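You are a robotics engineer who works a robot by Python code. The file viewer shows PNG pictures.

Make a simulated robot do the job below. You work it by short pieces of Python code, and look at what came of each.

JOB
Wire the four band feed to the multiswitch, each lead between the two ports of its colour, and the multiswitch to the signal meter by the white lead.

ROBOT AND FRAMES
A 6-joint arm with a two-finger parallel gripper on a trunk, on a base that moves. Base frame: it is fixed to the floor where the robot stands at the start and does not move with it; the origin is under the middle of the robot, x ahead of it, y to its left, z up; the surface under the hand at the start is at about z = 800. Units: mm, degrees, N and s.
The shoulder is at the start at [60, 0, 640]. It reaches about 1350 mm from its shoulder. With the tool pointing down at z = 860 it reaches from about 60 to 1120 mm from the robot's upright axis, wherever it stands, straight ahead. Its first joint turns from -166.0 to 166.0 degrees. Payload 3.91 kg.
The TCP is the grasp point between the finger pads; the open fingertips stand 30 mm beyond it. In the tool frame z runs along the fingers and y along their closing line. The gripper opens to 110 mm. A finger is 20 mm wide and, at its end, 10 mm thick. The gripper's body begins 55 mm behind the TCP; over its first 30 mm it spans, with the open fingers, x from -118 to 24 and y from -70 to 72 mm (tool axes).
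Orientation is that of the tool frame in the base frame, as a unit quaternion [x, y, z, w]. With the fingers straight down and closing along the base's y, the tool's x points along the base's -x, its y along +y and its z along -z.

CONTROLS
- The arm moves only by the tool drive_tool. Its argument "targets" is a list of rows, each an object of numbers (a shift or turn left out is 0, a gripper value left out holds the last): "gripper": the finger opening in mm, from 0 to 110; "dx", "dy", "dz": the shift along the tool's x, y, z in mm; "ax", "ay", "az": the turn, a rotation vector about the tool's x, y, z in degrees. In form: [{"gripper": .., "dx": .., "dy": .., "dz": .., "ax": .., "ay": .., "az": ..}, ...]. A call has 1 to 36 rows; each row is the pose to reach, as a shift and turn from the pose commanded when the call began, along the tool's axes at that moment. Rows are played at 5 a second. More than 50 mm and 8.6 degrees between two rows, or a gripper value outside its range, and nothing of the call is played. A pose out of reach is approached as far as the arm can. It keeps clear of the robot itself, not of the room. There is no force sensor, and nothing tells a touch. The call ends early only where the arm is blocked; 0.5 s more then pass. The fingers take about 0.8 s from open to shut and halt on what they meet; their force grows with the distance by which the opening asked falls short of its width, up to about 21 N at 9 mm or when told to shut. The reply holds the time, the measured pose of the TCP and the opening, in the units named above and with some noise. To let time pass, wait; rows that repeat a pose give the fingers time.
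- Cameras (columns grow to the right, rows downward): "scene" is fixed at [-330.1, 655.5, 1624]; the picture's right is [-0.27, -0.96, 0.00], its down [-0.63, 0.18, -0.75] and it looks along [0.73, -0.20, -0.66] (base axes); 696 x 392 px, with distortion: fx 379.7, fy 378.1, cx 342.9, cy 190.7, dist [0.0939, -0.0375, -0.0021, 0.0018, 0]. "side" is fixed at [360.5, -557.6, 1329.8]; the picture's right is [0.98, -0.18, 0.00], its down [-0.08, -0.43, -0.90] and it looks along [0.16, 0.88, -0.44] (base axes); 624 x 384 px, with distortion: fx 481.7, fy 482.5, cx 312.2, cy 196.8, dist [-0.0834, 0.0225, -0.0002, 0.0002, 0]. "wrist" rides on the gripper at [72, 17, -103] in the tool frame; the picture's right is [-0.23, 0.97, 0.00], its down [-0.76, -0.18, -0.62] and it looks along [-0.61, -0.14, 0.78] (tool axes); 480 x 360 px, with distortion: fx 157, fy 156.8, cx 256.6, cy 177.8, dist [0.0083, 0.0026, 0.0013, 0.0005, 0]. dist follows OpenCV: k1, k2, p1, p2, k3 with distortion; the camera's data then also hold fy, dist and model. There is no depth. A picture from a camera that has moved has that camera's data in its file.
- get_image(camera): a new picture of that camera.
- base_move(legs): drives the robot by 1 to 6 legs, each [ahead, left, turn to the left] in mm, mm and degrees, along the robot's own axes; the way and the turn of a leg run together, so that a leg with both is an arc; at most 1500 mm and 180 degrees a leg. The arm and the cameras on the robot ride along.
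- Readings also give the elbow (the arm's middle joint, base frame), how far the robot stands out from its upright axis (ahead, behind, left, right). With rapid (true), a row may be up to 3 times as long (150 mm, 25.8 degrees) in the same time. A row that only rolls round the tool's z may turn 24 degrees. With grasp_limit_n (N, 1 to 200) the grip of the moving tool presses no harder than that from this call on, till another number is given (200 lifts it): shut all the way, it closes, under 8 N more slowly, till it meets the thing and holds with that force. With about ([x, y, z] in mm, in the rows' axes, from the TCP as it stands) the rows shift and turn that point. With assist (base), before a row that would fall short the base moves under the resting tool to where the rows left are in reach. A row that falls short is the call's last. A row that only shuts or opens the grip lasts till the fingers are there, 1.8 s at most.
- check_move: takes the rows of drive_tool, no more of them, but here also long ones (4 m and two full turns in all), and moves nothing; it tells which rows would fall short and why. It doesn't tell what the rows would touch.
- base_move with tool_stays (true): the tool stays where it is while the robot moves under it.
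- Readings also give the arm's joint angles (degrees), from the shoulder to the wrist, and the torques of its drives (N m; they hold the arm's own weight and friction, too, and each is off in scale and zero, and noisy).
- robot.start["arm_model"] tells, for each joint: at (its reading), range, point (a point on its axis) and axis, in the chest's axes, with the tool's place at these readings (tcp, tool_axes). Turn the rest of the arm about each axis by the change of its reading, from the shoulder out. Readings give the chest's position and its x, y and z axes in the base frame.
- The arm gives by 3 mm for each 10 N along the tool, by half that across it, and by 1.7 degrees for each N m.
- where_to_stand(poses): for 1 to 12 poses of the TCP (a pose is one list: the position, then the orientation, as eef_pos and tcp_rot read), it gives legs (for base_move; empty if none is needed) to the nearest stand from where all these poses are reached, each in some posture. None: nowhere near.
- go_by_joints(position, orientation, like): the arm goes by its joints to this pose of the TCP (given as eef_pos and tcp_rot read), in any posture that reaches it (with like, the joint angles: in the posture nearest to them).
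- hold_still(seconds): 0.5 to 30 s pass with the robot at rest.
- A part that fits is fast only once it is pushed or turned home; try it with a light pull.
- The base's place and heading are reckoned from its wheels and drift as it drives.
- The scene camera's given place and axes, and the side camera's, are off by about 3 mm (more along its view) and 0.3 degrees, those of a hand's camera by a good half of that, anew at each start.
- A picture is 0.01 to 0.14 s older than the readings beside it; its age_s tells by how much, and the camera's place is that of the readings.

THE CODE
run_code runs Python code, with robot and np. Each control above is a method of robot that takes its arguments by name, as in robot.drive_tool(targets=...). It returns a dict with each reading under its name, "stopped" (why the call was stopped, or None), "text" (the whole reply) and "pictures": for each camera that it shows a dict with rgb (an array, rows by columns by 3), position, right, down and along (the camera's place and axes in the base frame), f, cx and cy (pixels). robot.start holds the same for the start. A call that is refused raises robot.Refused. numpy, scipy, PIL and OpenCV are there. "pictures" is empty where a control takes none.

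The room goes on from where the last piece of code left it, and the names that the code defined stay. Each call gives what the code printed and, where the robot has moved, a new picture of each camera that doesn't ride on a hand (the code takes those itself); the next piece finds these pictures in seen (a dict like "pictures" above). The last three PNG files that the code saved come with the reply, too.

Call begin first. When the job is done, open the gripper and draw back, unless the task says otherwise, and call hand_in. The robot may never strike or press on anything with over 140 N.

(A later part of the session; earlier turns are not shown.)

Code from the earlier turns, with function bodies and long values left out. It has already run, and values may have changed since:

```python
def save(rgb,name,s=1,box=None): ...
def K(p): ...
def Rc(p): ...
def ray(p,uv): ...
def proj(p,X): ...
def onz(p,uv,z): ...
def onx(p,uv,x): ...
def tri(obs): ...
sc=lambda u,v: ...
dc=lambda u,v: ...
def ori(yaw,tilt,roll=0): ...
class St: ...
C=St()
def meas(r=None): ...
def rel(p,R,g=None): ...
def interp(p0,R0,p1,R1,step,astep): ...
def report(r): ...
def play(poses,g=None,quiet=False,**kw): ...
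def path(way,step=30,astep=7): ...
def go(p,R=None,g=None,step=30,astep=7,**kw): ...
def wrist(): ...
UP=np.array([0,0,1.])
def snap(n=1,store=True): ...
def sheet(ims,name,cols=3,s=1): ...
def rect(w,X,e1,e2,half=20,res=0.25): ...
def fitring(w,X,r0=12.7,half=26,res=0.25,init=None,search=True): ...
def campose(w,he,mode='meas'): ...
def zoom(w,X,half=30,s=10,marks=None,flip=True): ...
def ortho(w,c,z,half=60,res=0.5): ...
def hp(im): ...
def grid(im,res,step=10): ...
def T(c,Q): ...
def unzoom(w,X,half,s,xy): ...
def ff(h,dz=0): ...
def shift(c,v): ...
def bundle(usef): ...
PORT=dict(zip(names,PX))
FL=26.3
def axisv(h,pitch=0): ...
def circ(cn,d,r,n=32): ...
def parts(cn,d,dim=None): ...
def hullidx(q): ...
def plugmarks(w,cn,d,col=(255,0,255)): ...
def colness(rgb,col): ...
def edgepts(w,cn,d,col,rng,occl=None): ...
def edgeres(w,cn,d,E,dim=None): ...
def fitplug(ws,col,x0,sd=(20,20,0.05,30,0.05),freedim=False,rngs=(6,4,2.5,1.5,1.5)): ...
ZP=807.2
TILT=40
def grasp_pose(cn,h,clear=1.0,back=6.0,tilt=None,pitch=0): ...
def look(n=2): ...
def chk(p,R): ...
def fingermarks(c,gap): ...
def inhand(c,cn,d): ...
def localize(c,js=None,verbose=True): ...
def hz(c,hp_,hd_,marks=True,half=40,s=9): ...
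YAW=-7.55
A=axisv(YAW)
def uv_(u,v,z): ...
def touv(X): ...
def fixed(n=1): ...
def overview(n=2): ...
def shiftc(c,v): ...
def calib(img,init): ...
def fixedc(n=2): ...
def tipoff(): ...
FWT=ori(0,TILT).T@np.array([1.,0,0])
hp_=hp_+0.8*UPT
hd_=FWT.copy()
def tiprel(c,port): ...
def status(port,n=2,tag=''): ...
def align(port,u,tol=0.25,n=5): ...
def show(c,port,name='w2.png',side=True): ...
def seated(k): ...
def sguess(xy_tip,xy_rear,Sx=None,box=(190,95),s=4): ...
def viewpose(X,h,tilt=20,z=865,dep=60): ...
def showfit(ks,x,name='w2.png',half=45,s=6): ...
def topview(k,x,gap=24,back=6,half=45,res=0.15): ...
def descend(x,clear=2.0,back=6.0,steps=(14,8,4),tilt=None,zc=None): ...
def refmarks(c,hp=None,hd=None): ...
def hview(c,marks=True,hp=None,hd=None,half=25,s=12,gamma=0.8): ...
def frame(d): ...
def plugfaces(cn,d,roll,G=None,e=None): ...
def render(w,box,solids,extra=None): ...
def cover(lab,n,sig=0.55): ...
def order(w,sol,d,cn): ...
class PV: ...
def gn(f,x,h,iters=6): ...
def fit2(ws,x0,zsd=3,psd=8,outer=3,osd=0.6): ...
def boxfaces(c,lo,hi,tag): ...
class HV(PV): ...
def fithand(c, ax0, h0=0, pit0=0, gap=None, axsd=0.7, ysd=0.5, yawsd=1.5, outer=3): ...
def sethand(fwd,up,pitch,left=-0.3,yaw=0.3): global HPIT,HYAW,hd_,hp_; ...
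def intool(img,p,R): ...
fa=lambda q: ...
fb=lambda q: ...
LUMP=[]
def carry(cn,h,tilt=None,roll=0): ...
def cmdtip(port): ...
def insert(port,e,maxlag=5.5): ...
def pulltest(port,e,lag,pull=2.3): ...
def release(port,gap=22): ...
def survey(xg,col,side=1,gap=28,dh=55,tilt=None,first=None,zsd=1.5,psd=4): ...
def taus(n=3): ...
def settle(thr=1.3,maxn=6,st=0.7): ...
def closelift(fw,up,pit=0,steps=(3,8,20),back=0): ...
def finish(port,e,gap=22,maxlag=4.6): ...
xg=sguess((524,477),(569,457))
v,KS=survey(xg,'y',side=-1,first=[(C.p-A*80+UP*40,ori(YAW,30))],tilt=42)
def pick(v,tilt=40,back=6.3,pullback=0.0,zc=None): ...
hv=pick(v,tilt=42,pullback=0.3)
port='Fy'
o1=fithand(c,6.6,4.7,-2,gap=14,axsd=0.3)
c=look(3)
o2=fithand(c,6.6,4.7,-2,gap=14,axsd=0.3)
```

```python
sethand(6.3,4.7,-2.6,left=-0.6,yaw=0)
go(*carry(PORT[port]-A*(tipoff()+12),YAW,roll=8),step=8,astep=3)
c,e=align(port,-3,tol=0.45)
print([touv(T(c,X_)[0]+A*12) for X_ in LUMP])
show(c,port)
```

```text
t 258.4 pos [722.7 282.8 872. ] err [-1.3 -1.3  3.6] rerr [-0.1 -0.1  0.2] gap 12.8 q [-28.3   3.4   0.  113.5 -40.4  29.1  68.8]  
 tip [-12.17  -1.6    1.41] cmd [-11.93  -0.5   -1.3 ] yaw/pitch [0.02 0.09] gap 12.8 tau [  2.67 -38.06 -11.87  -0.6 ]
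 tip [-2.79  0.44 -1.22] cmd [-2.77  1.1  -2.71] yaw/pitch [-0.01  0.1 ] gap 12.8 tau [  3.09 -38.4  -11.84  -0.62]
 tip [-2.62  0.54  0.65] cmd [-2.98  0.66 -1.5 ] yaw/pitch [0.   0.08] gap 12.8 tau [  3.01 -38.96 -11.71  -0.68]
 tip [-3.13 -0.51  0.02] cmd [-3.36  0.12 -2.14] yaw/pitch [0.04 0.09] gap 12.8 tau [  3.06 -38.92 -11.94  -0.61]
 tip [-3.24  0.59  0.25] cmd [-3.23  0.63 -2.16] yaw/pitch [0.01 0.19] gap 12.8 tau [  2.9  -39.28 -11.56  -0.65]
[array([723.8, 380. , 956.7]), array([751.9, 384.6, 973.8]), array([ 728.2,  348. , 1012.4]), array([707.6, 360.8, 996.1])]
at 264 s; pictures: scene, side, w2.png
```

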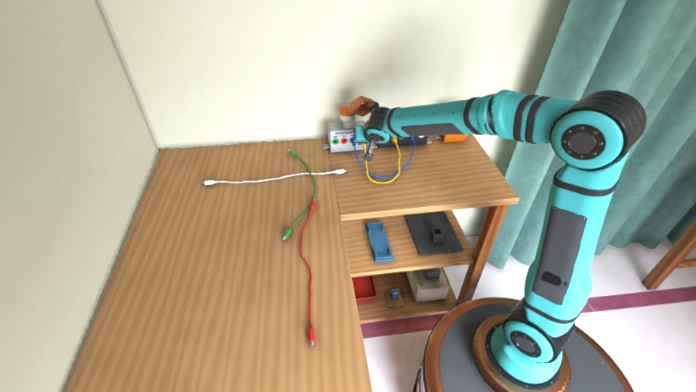

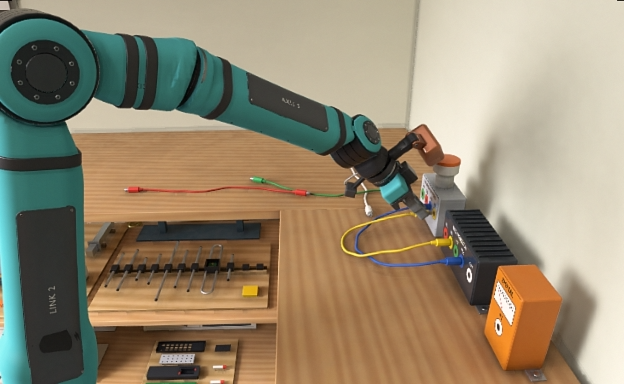

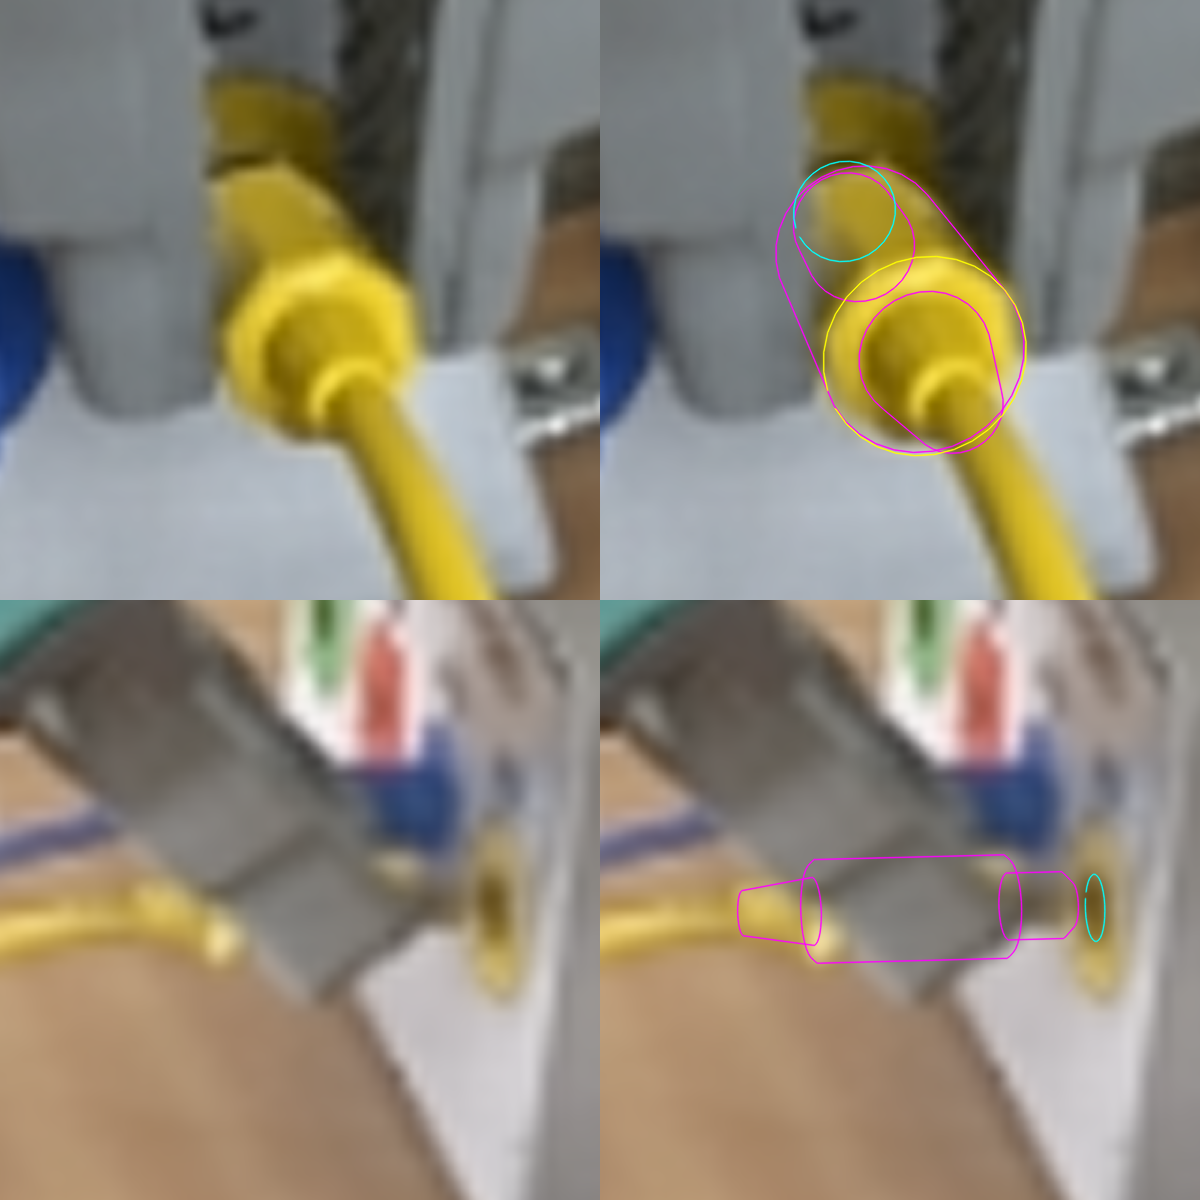

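```python
def align(port,u,n=3):
    offs=[]
    for i in range(n):
        c,e=status(port); offs.append(e-cmdtip(port))
        go(C.p+uv_(*(np.array([u,0,0])-np.mean(offs,0)-cmdtip(port))),None,step=5,quiet=True)
    return status(port)
go(C.p+uv_(*(np.array([-3,0.45,-2.2])-cmdtip(port))),None,quiet=True)
c,e=status(port)
ok=finish(port,e,gap=21)
```

```text
tip [-3.35 -0.19  0.21] cmd [-3.    0.45 -2.2 ] yaw/pitch [0.04 0.08] gap 12.8 tau [  2.93 -38.69 -11.93  -0.62]
 tip [-0.54 -0.44  0.68] cmd [ 0.    0.45 -2.2 ] yaw/pitch [-0.01  0.12] gap 12.8 tau [  2.75 -38.58 -11.66  -0.6 ]
 tip [1.86 0.16 0.02] cmd [ 3.    0.45 -2.2 ] yaw/pitch [ 0.08 -0.16] gap 12.8 tau [  3.78 -40.45 -13.18  -1.03]
 tip [ 4.12 -0.08 -0.16] cmd [ 6.    0.45 -2.2 ] yaw/pitch [ 0.06 -0.26] gap 12.8 tau [  5.68 -39.78 -14.17  -1.14]
 tip [ 5.57 -0.01 -0.14] cmd [ 9.    0.45 -2.2 ] yaw/pitch [ 0.14 -0.4 ] gap 12.8 tau [  7.44 -39.37 -15.2   -1.25]
 tip [ 8.28 -0.03 -0.18] cmd [11.    0.45 -2.2 ] yaw/pitch [ 0.04 -0.13] gap 12.8 tau [  5.88 -36.95 -13.21  -1.01]
 tip [ 9.49  0.11 -0.13] cmd [13.    0.45 -2.2 ] yaw/pitch [ 0.05 -0.22] gap 12.8 tau [  6.13 -35.64 -14.34  -1.33]
 tip [ 9.84  0.01 -0.3 ] cmd [15.    0.45 -2.2 ] yaw/pitch [-0.03 -0.35] gap 12.8 tau [  7.86 -34.57 -15.42  -1.76]
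depth 9.84 lag 4.81
neutral tip [ 9.49  0.1  -0.21] cmd [10.19  0.45 -2.2 ] yaw/pitch [ 0.12 -0.09] gap 12.8 tau [  5.79 -37.42 -12.78  -0.87]
pull    tip [ 9.67 -0.01 -0.32] cmd [ 7.89  0.45 -2.2 ] yaw/pitch [0.03 0.38] gap 12.8 tau [  1.27 -38.95  -9.98  -0.29]
press   tip [ 9.41  0.3  -0.22] cmd [13.19  0.45 -2.2 ] yaw/pitch [ 0.1 -0.4] gap 12.8 tau [  7.25 -38.94 -14.93  -1.27]
rest    tip [ 9.35  0.32 -0.19] cmd [10.69  0.45 -2.2 ] yaw/pitch [ 0.1 -0.3] gap 12.8 tau [  5.33 -40.39 -13.44  -0.92]
moved under pull -0.18
loc ['Fr', 'Mr', 'My', 'Mg', 'Mb', 'Mw'] [-1.   -1.1  -0.37 -0.03  0.04 -0.04] rms 0.27 tcp-cmd [ 0.8  -0.07  2.77]
at 280 s; pictures: scene, side, w2.png, s.png
```

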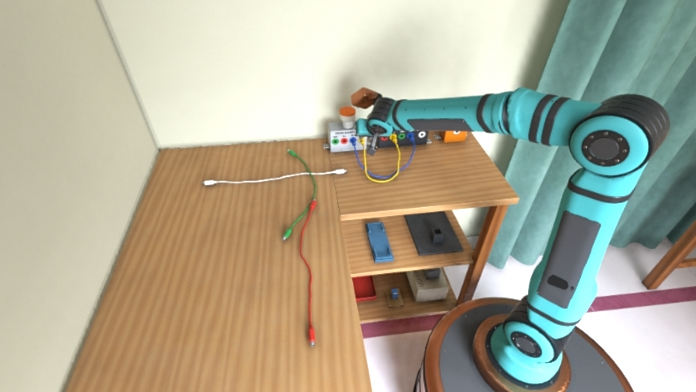

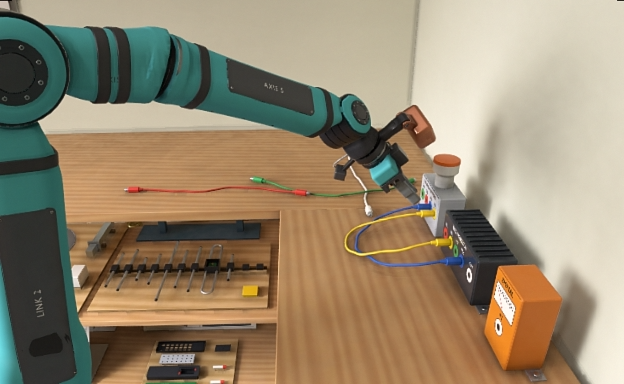

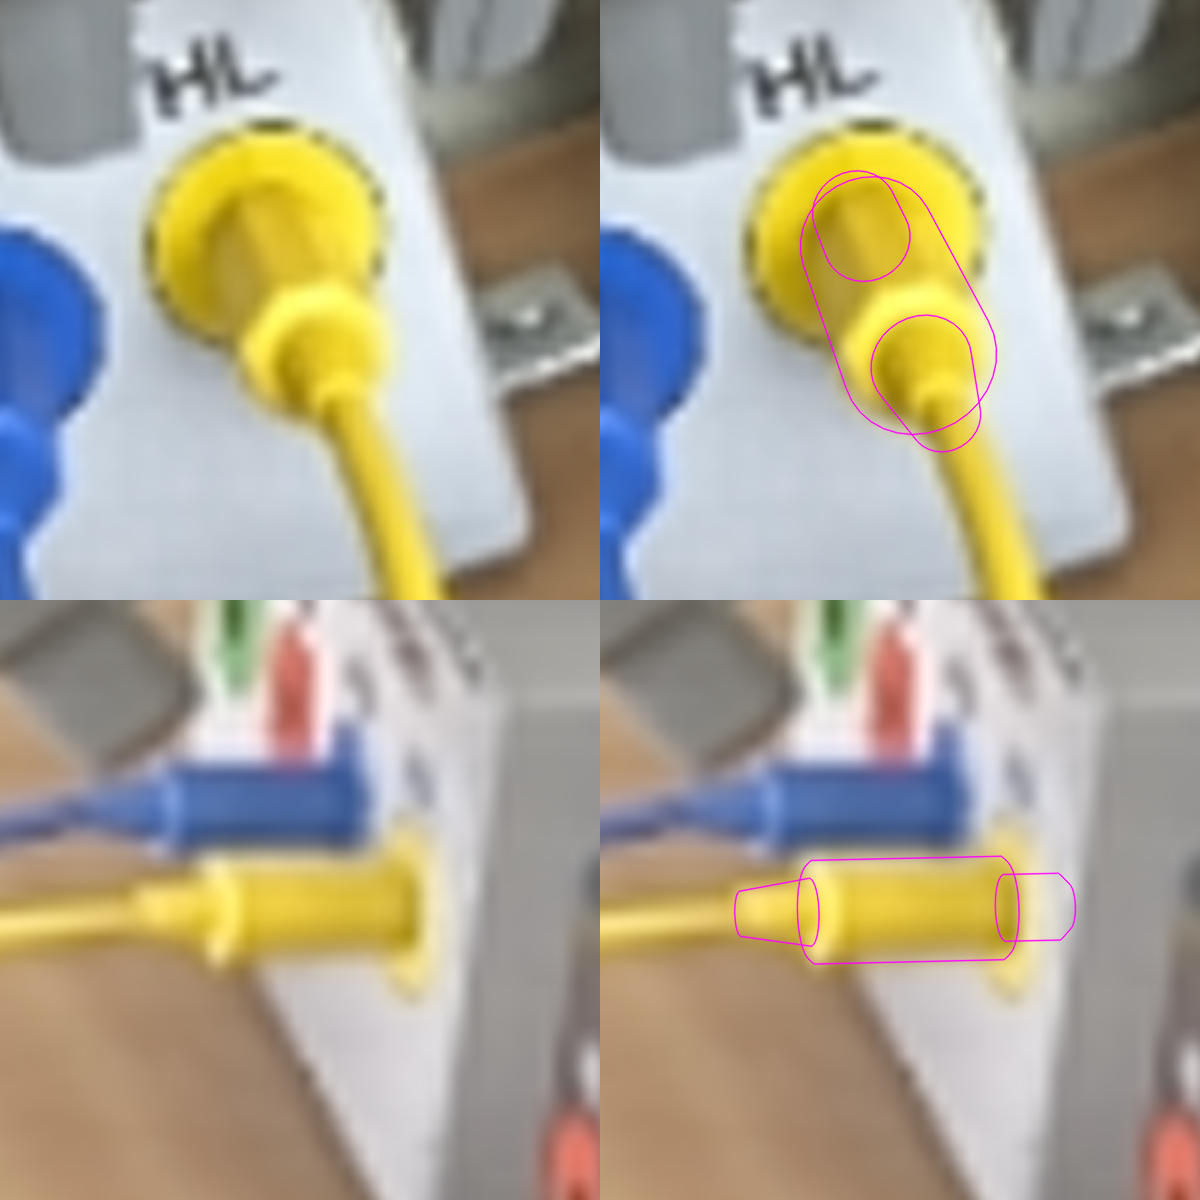

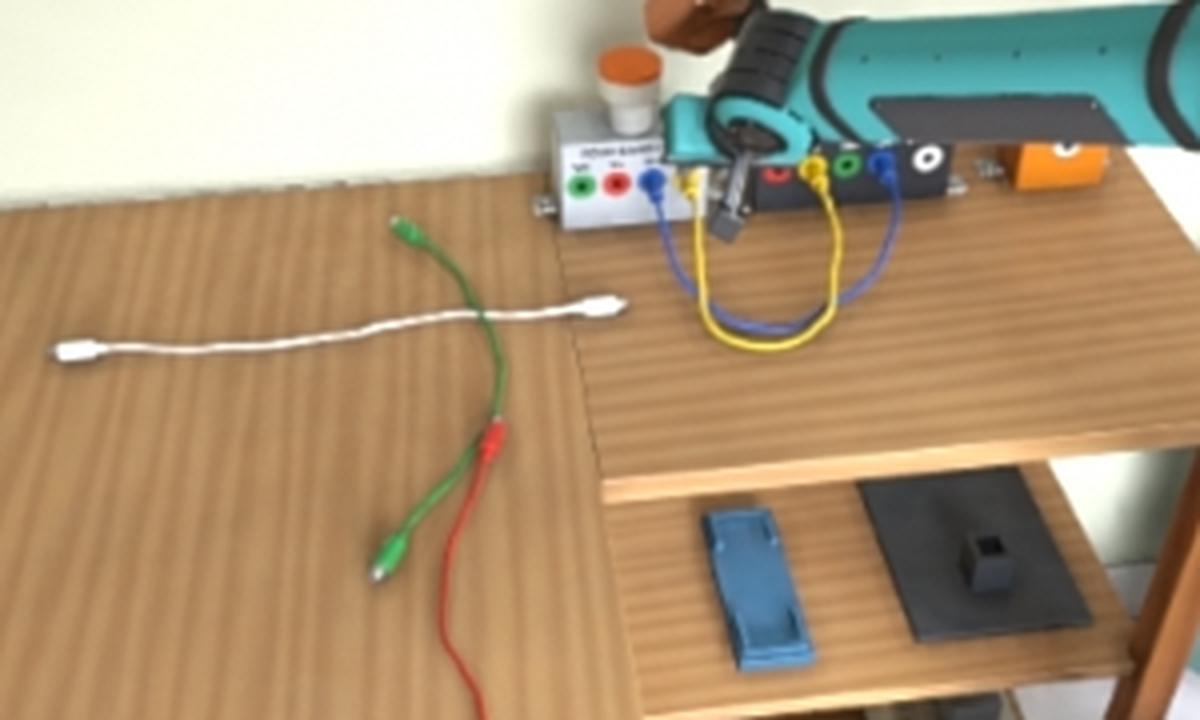

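```python
xg=sguess((499,420),(484,459)); print(xg,touv(xg[:3]))
v,KS=survey(xg,'r',side=1,first=[(C.p-A*80+UP*40,ori(YAW,30))],tilt=40)
save(topview(KS[1],v,22,6,half=60,res=0.2),'w3.png')
```

```text
[526.2 516.8 807.2 -27.    0. ] [453.7 581.4 807.2]
t 283.7 pos [551.7 508.3 874.6] err [ 1.1 -1.   2.6] rerr [ 0.  -0.  -0.1] gap 27.6 q [-48.    6.2   0.  105.   -8.9  50.1  24.6]  
plug [527.42 516.67 807.9  -26.16  -2.47  28.2    7.35] n [84, 74] rms 0.295
t 288.0 pos [513.8 523.1 861.7] err [ 0.1 -0.3  3.9] rerr [ 0.1 -0.1  0.2] gap 27.6 q [-60.2  10.4   0.  105.1 -43.9  68.1 104.7]  
fit2 [528.63 516.43 807.26 -25.87   0.27   2.83] sd [0.42 0.37 0.43 0.24 0.32 1.  ] offs [-0.03  0.38 -0.12 -0.48 -0.37 -0.3   0.51 -0.01  0.32] cost 214.0
at 289 s; pictures: scene, side, w2.png, w.png, w3.png
```

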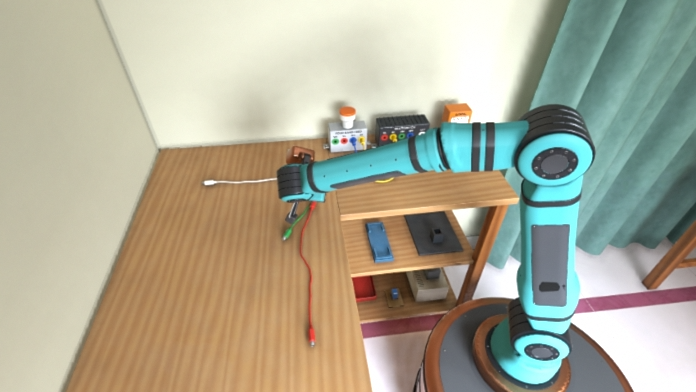

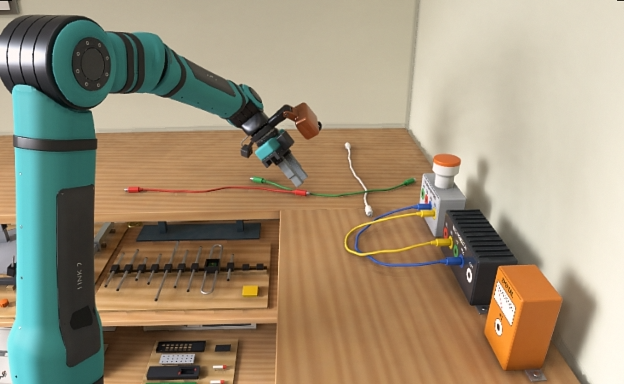

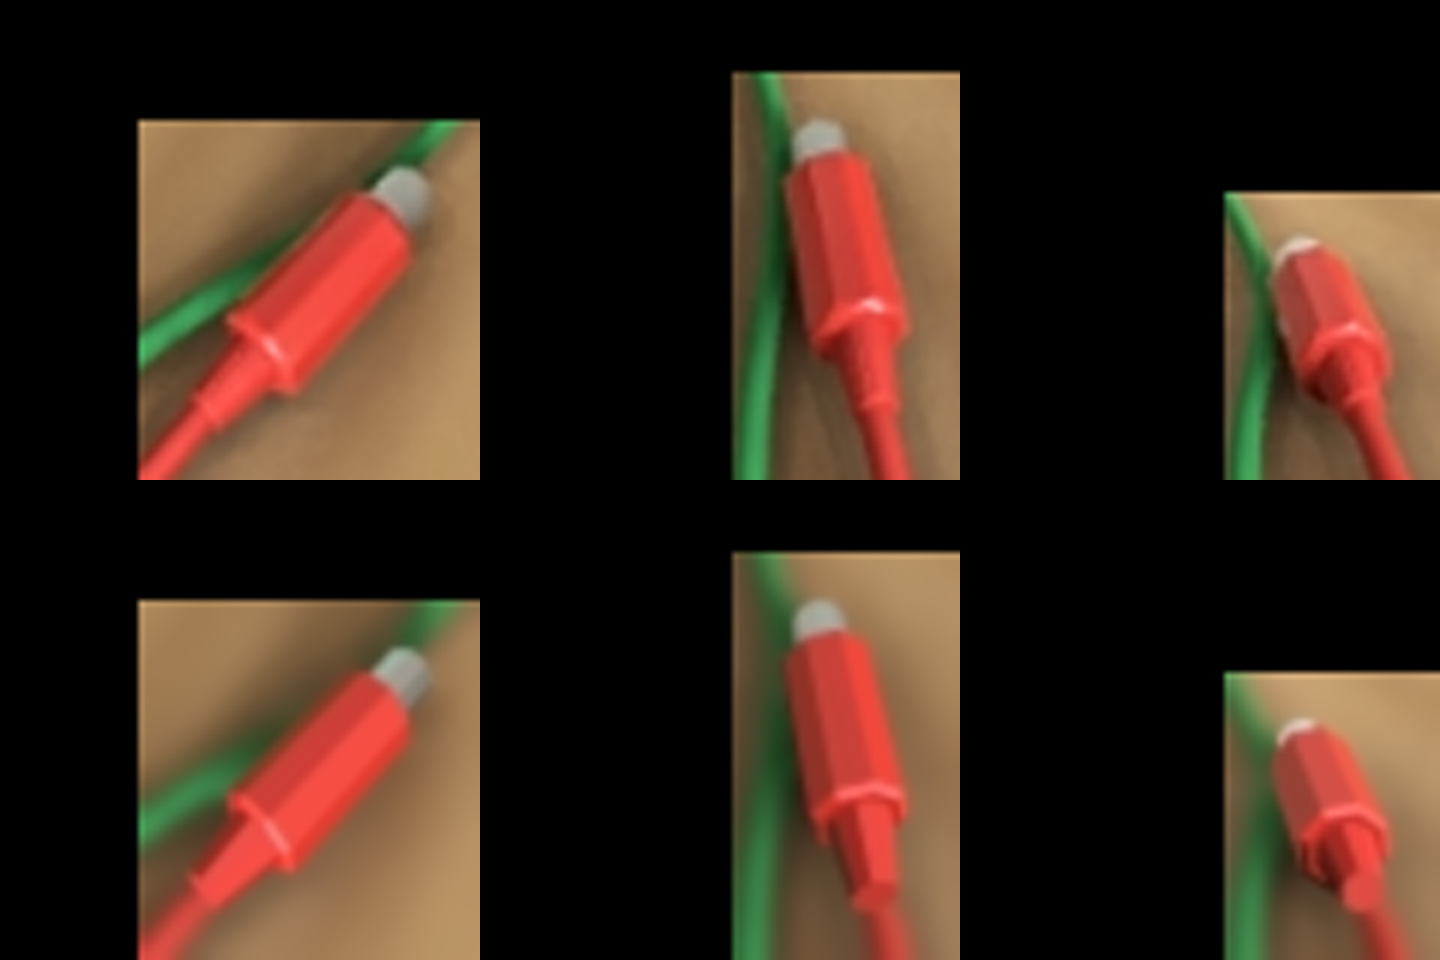

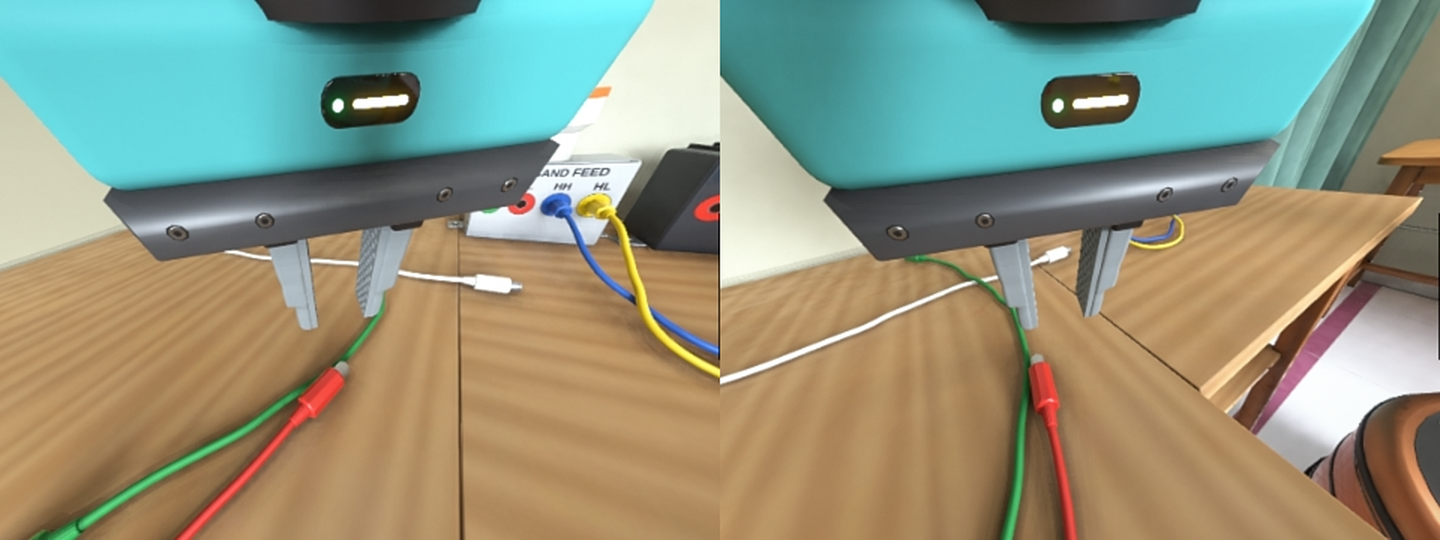

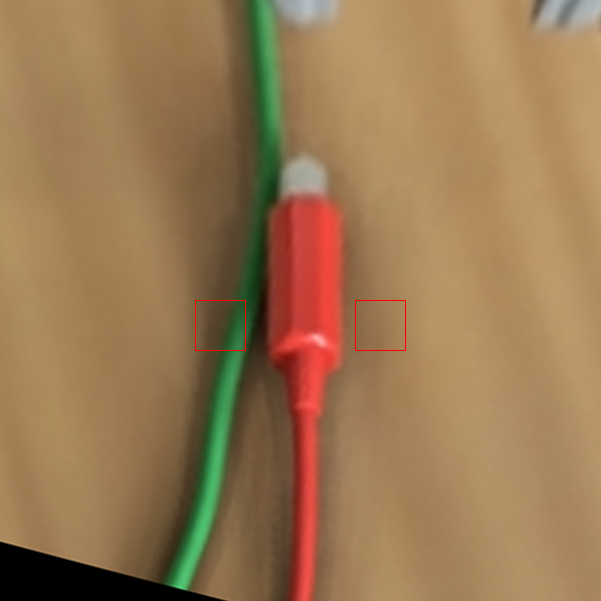

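```python
play([(C.p,C.R)],g=24,quiet=True)
c=descend(v,clear=8.8,back=4,steps=(10,4))
play([(C.p,C.R)],g=0,grasp_limit_n=200)
hh=v[3]; cn0=np.r_[v[:2],ZP]; hloc=C.R.T@(cn0-C.p)
R1=ori(hh+4,40); cn1=cn0-np.cross(UP,axisv(hh))*28-axisv(hh)*2
go(cn1-R1@hloc,R1,step=5)
play([(C.p,C.R)],g=28,quiet=True)
go(C.p+UP*30,None,step=10,quiet=True)
v,KS=survey(np.r_[cn1,hh+4,0],'r',side=1,tilt=40)
save(topview(KS[1],v,28,6,half=60,res=0.2),'w3.png')
```

```text
10 cam [-0.3 -0.1  1.6] tcp [-0.5  0.6  2.5] tau [  2.7 -46.9 -11.    0.2]
4 cam [-0.1  0.9  2. ] tcp [-0.4  0.6  3.5] tau [  2.8 -46.3 -10.8   0.1]
0 cam [ 0.9 -0.3  2.6] tcp [ 0.4 -0.   2.1] tau [  3.  -46.9 -10.9   0.1]
corner [525.4 517.9 808.7] inhand [ 8.3  0.1 29.8]
t 293.7 pos [516.8 521.7 835.1] err [-0.3  0.1  2.2] rerr [ 0.1 -0.1 -0. ] gap 12.5 q [-59.8  11.4   0.  106.6 -44.6  66.2 106.2]  
t 295.4 pos [503.  497.3 835.3] err [0.3 0.8 2.4] rerr [-0.1 -0.  -0.2] gap 12.5 q [-59.7   8.1   0.  110.9 -45.6  63.1 104.2]  
t 300.3 pos [539.8 486.7 875.1] err [ 0.2 -0.2  3.1] rerr [0.  0.2 0. ] gap 27.6 q [-46.8   3.8   0.  107.8  -6.1  49.   16.9]  
plug [514.8  491.67 808.26 -31.95  -0.97  28.2    7.35] n [84, 78] rms 0.345
t 304.7 pos [502.5 501.1 861.6] err [0.6 1.4 3.8] rerr [ 0.2 -0.3  0.3] gap 27.6 q [-60.    9.4   0.  106.5 -42.9  71.3 108.8]  
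fit2 [516.27 491.39 806.76 -33.06   0.35   1.59] sd [0.41 0.37 0.42 0.25 0.34 0.94] offs [ 0.04  0.84 -0.08  0.03 -0.72  0.04 -0.07 -0.12 -0.2 ] cost 179.0
at 305 s; pictures: scene, side, w2.png, w.png, w3.png
```

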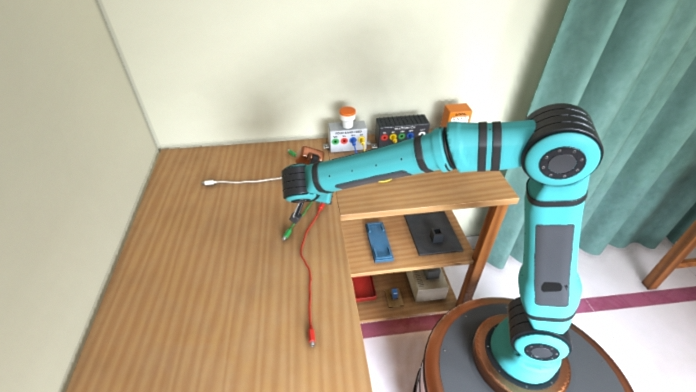

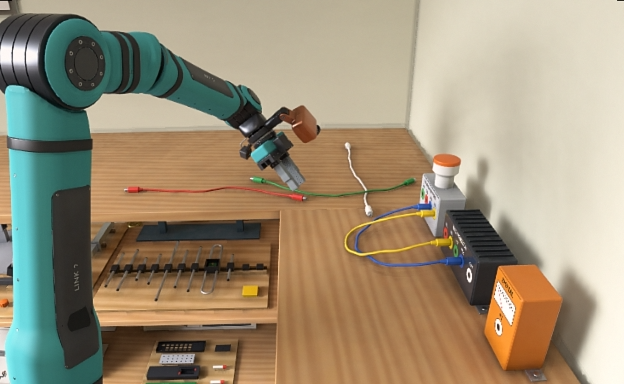

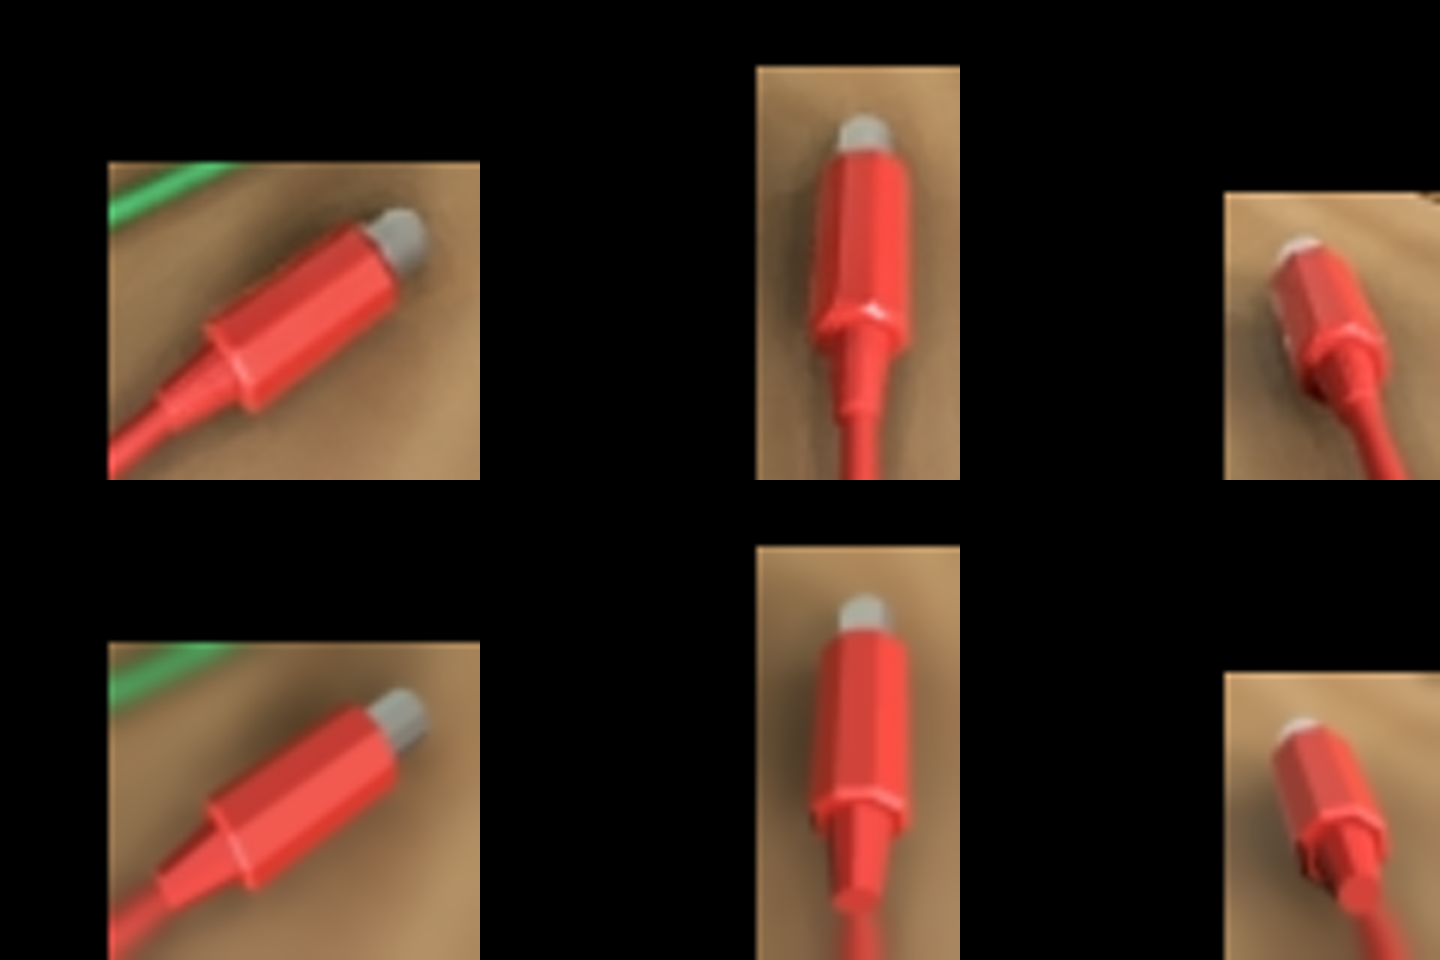

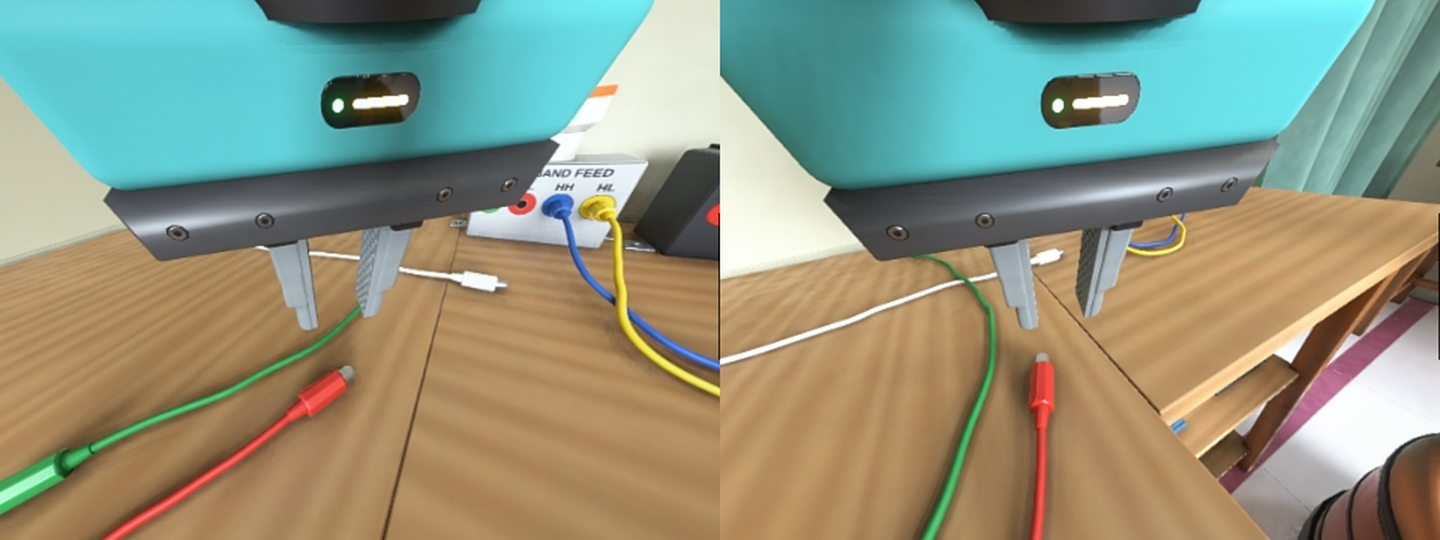

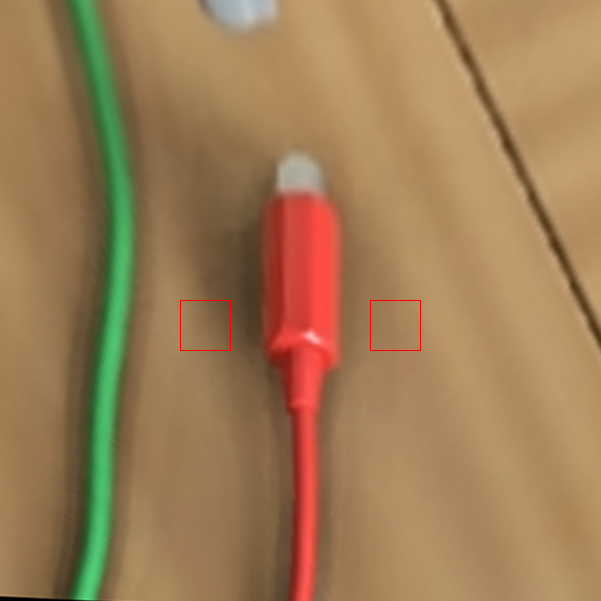

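```python
hv=pick(v,tilt=40,back=6.5); print(hv)
```

```text
12 cam [-1.6  0.9  2.3] tcp [-0.1  0.6  2. ] tau [  3.  -45.8 -10.9   0.1]
5 cam [ 0.2 -0.1  1.5] tcp [0.5 0.2 2.4] tau [  3.1 -46.4 -10.7   0.2]
0 cam [0.2 1.7 2. ] tcp [0.1 0.6 2.4] tau [  3.  -45.8 -10.5   0.2]
corner [510.7 494.9 804.2] inhand [ 3.1  0.1 28.2]
  down 0 [-0.1  0.3]
  down 1 [-0.1  0.3]
  down 2 [1.3 0.6]
hand fwd,left,up,yaw,pitch,roll [ 6.33  0.09  4.33  0.35 -0.8   0.94] sd [0.29 0.14 0.18 0.53 0.63 1.88] tip up 4.01 cost 62.0
touch True fwd 6.23
t 316.1 pos [502.9 499.3 829.2] err [-0.3 -0.   2.6] rerr [-0.1  0.   0.1] gap 12.6 q [-59.9  10.8   0.  108.1 -43.1  69.9 111.6]  
hand fwd,left,up,yaw,pitch,roll [ 6.21 -0.58  4.45 -0.23  0.71  3.42] sd [0.29 0.15 0.2  0.53 0.67 1.95] tip up 4.74 cost 97.0
gap 12.6
hand fwd,left,up,yaw,pitch,roll [ 6.22 -0.67  4.5  -0.3   0.82  3.09] sd [0.28 0.14 0.18 0.52 0.56 1.95] tip up 4.83 cost 99.0
gap 12.6
hand fwd,left,up,yaw,pitch,roll [ 6.2  -0.3   4.51  0.07  1.   -1.08] sd [0.28 0.18 0.2  0.65 0.67 2.15] tip up 4.92 cost 120.0
gap 12.6
hand fwd,left,up,yaw,pitch,roll [ 6.2  -0.85  4.22 -0.26 -0.53  1.82] sd [0.28 0.15 0.17 0.56 0.58 1.74] tip up 4.0 cost 105.0
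[ 6.2 -0.6  4.4 -0.2  0.4  1.3]
at 322 s; pictures: scene, side, w2.png
```

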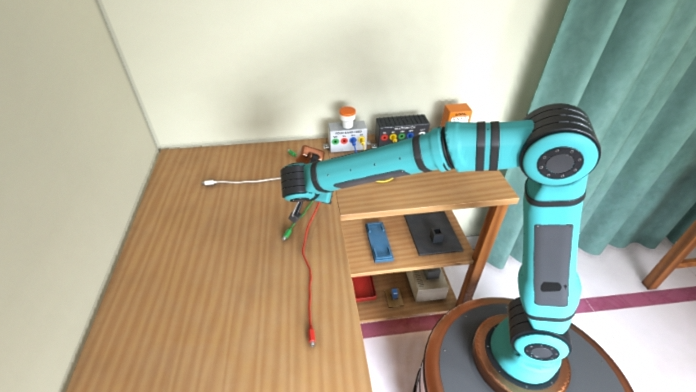

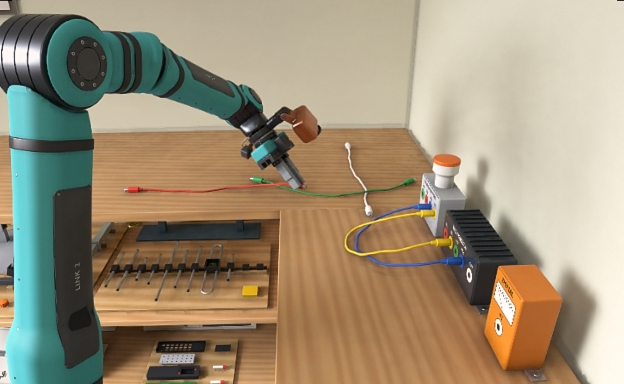

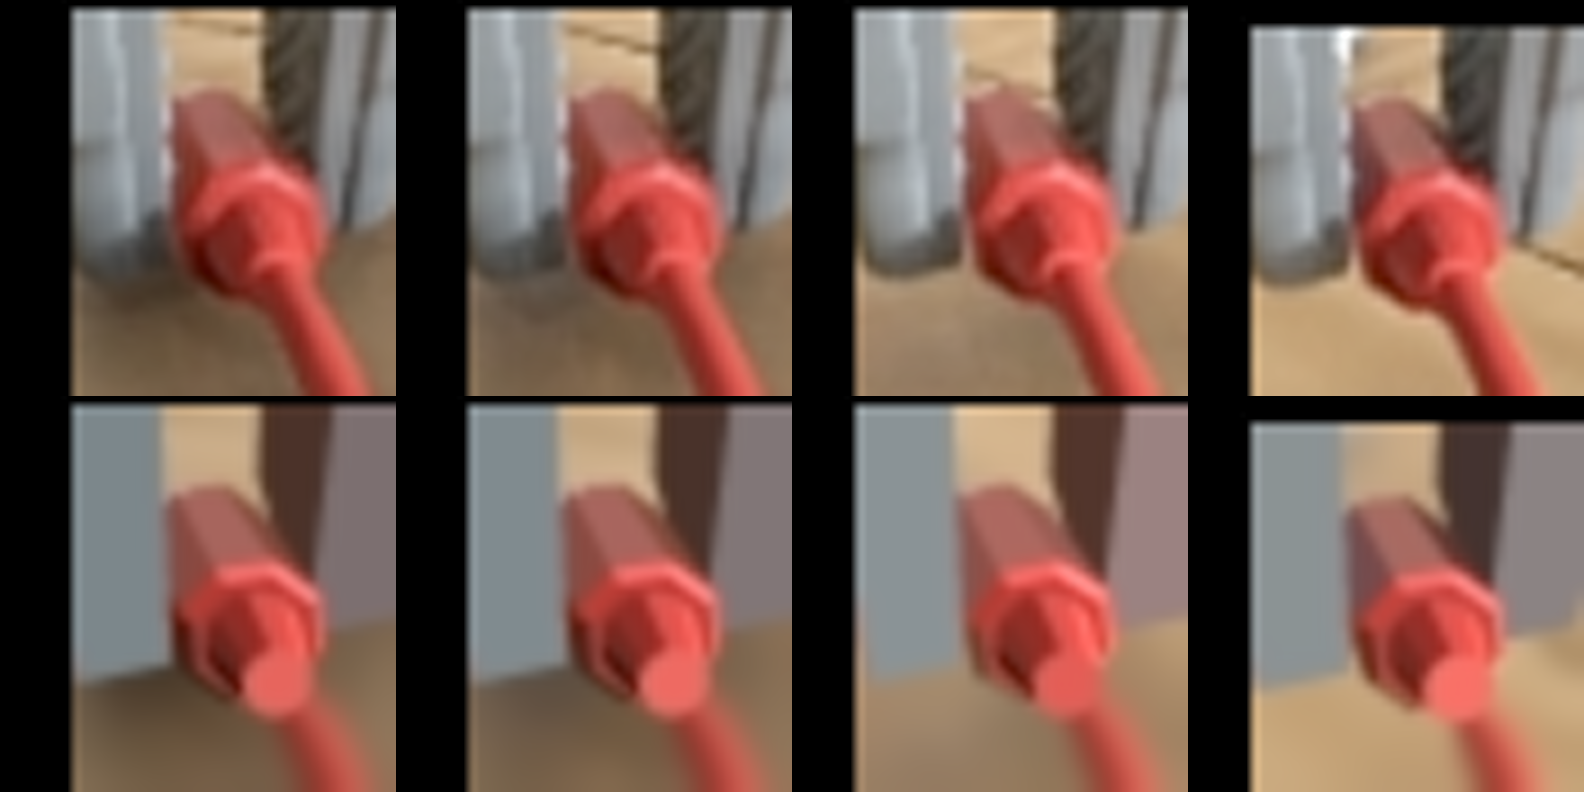

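```python
sethand(6.2,4.7,0,left=-0.55,yaw=0)
port='Mr'
play(path([carry(uv_(500,535,900),YAW-15),carry(uv_(590,530,1000),YAW-5),carry(uv_(675,535,1080),YAW),carry(uv_(685,540,1135),YAW)],step=14))
c=look(3); o=fithand(c,6.2,4.4,0,gap=14,axsd=0.3); sheet(o[3],'w2.png',2); prev=c
F=overview()
```

```text
t 328.5 pos [ 732.9  447.4 1158.2] err [-1.9  0.   2.6] rerr [ 0.  -0.1  0.1] gap 12.6 q [-40.7  12.3   0.   71.1 -30.8  70.   52. ]  
hand fwd,left,up,yaw,pitch,roll [ 6.14 -0.46  4.16 -0.17  0.38  0.77] sd [0.29 0.12 0.14 0.44 0.41 1.47] tip up 4.32 cost 73.0
at 329 s; pictures: scene, side, w2.png, s.png
```

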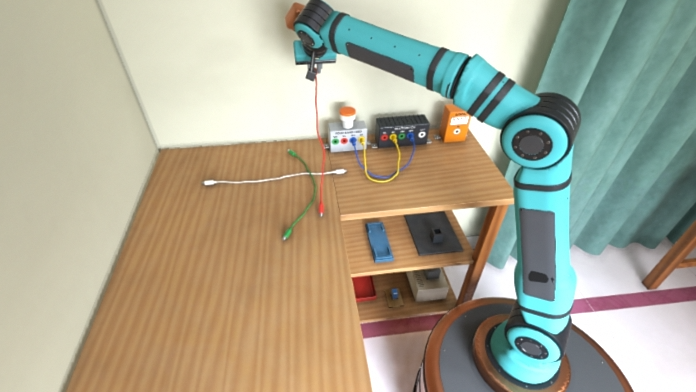

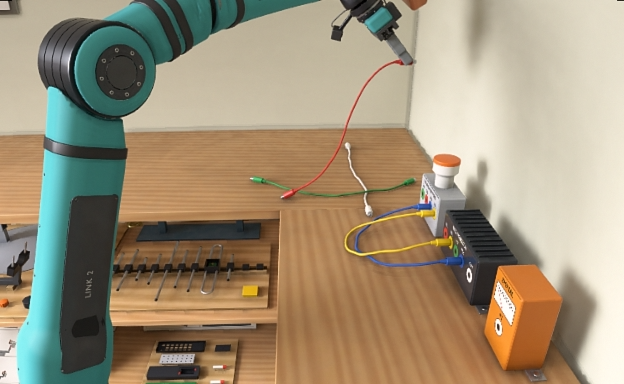

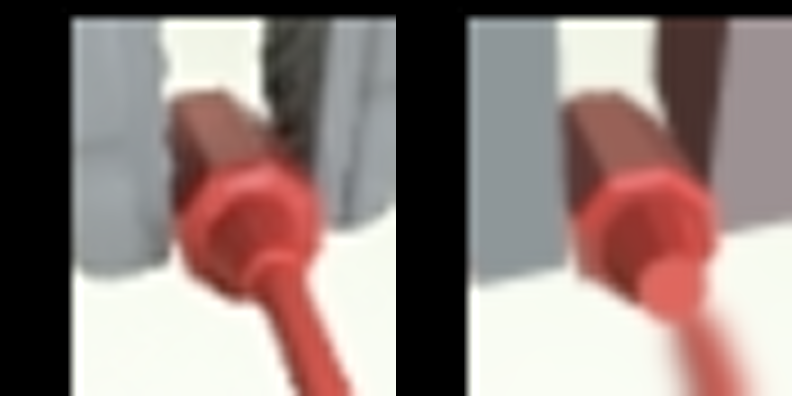

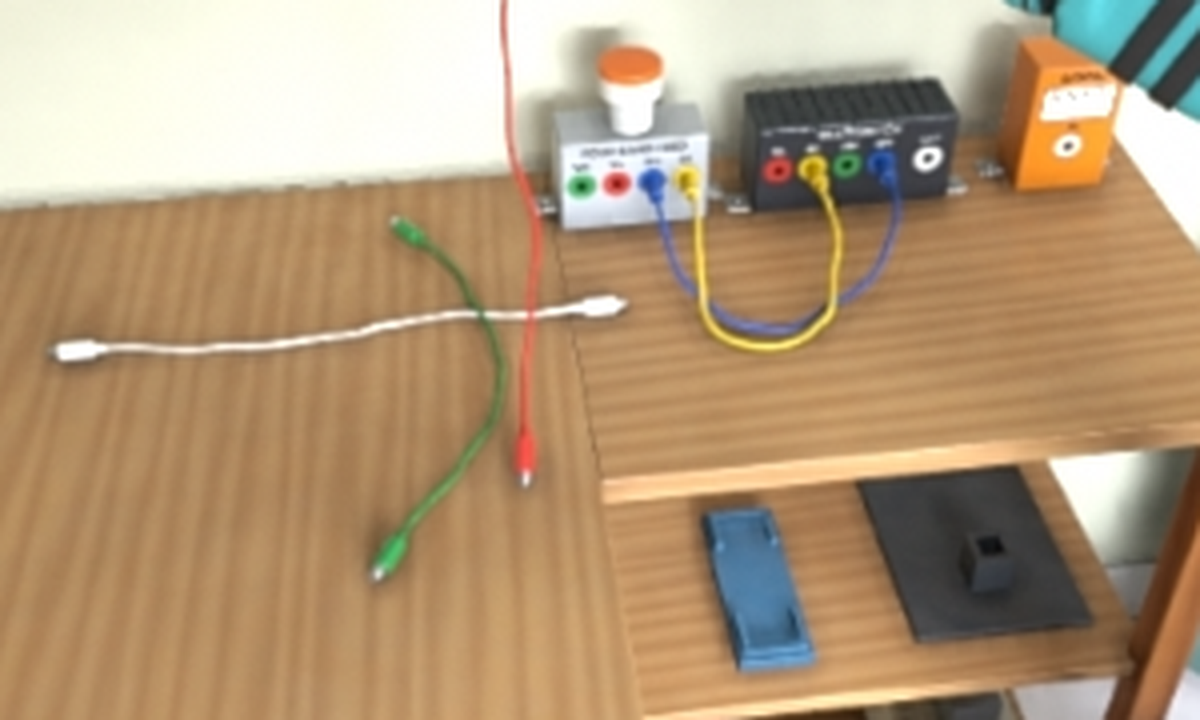

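```python
sethand(6.0,4.6,0.2,left=-0.55,yaw=0)
play(path([carry(uv_(680,460,1120),YAW),carry(uv_(672,370,1060),YAW),carry(uv_(668,300,970),YAW),carry(PORT[port]-A*(tipoff()+38)+UP*35,YAW),carry(PORT[port]-A*(tipoff()+14),YAW)],step=12))
c,e=align(port,-3)
sheet([hview(prev,True,hp_,hd_),hview(c,True,hp_,hd_)],'w2.png',2); F=overview()
```

```text
t 337.8 pos [711.8 205.3 872.1] err [-0.9  2.6  2.6] rerr [0.1 0.2 0.2] gap 12.6 q [-22.9   0.6   0.  115.6 -35.8  33.4  55.4]  
 tip [-14.29  -0.11   0.7 ] cmd [-13.93  -0.5   -1.3 ] yaw/pitch [ 0.03 -0.2 ] gap 12.6 tau [  2.79 -33.52 -11.81  -0.64]
 tip [-3.33 -0.79 -0.47] cmd [-2.64 -0.39 -2.  ] yaw/pitch [-0.01 -0.23] gap 12.6 tau [  2.81 -35.9  -11.98  -0.62]
 tip [-2.52 -0.03  0.03] cmd [-2.48  0.01 -1.76] yaw/pitch [ 0.02 -0.15] gap 12.6 tau [  3.24 -35.4  -11.87  -0.64]
 tip [-2.53 -0.04  0.05] cmd [-2.64  0.02 -1.77] yaw/pitch [ 0.02 -0.15] gap 12.6 tau [  3.   -35.17 -11.76  -0.65]
at 341 s; pictures: scene, side, w2.png, s.png
```

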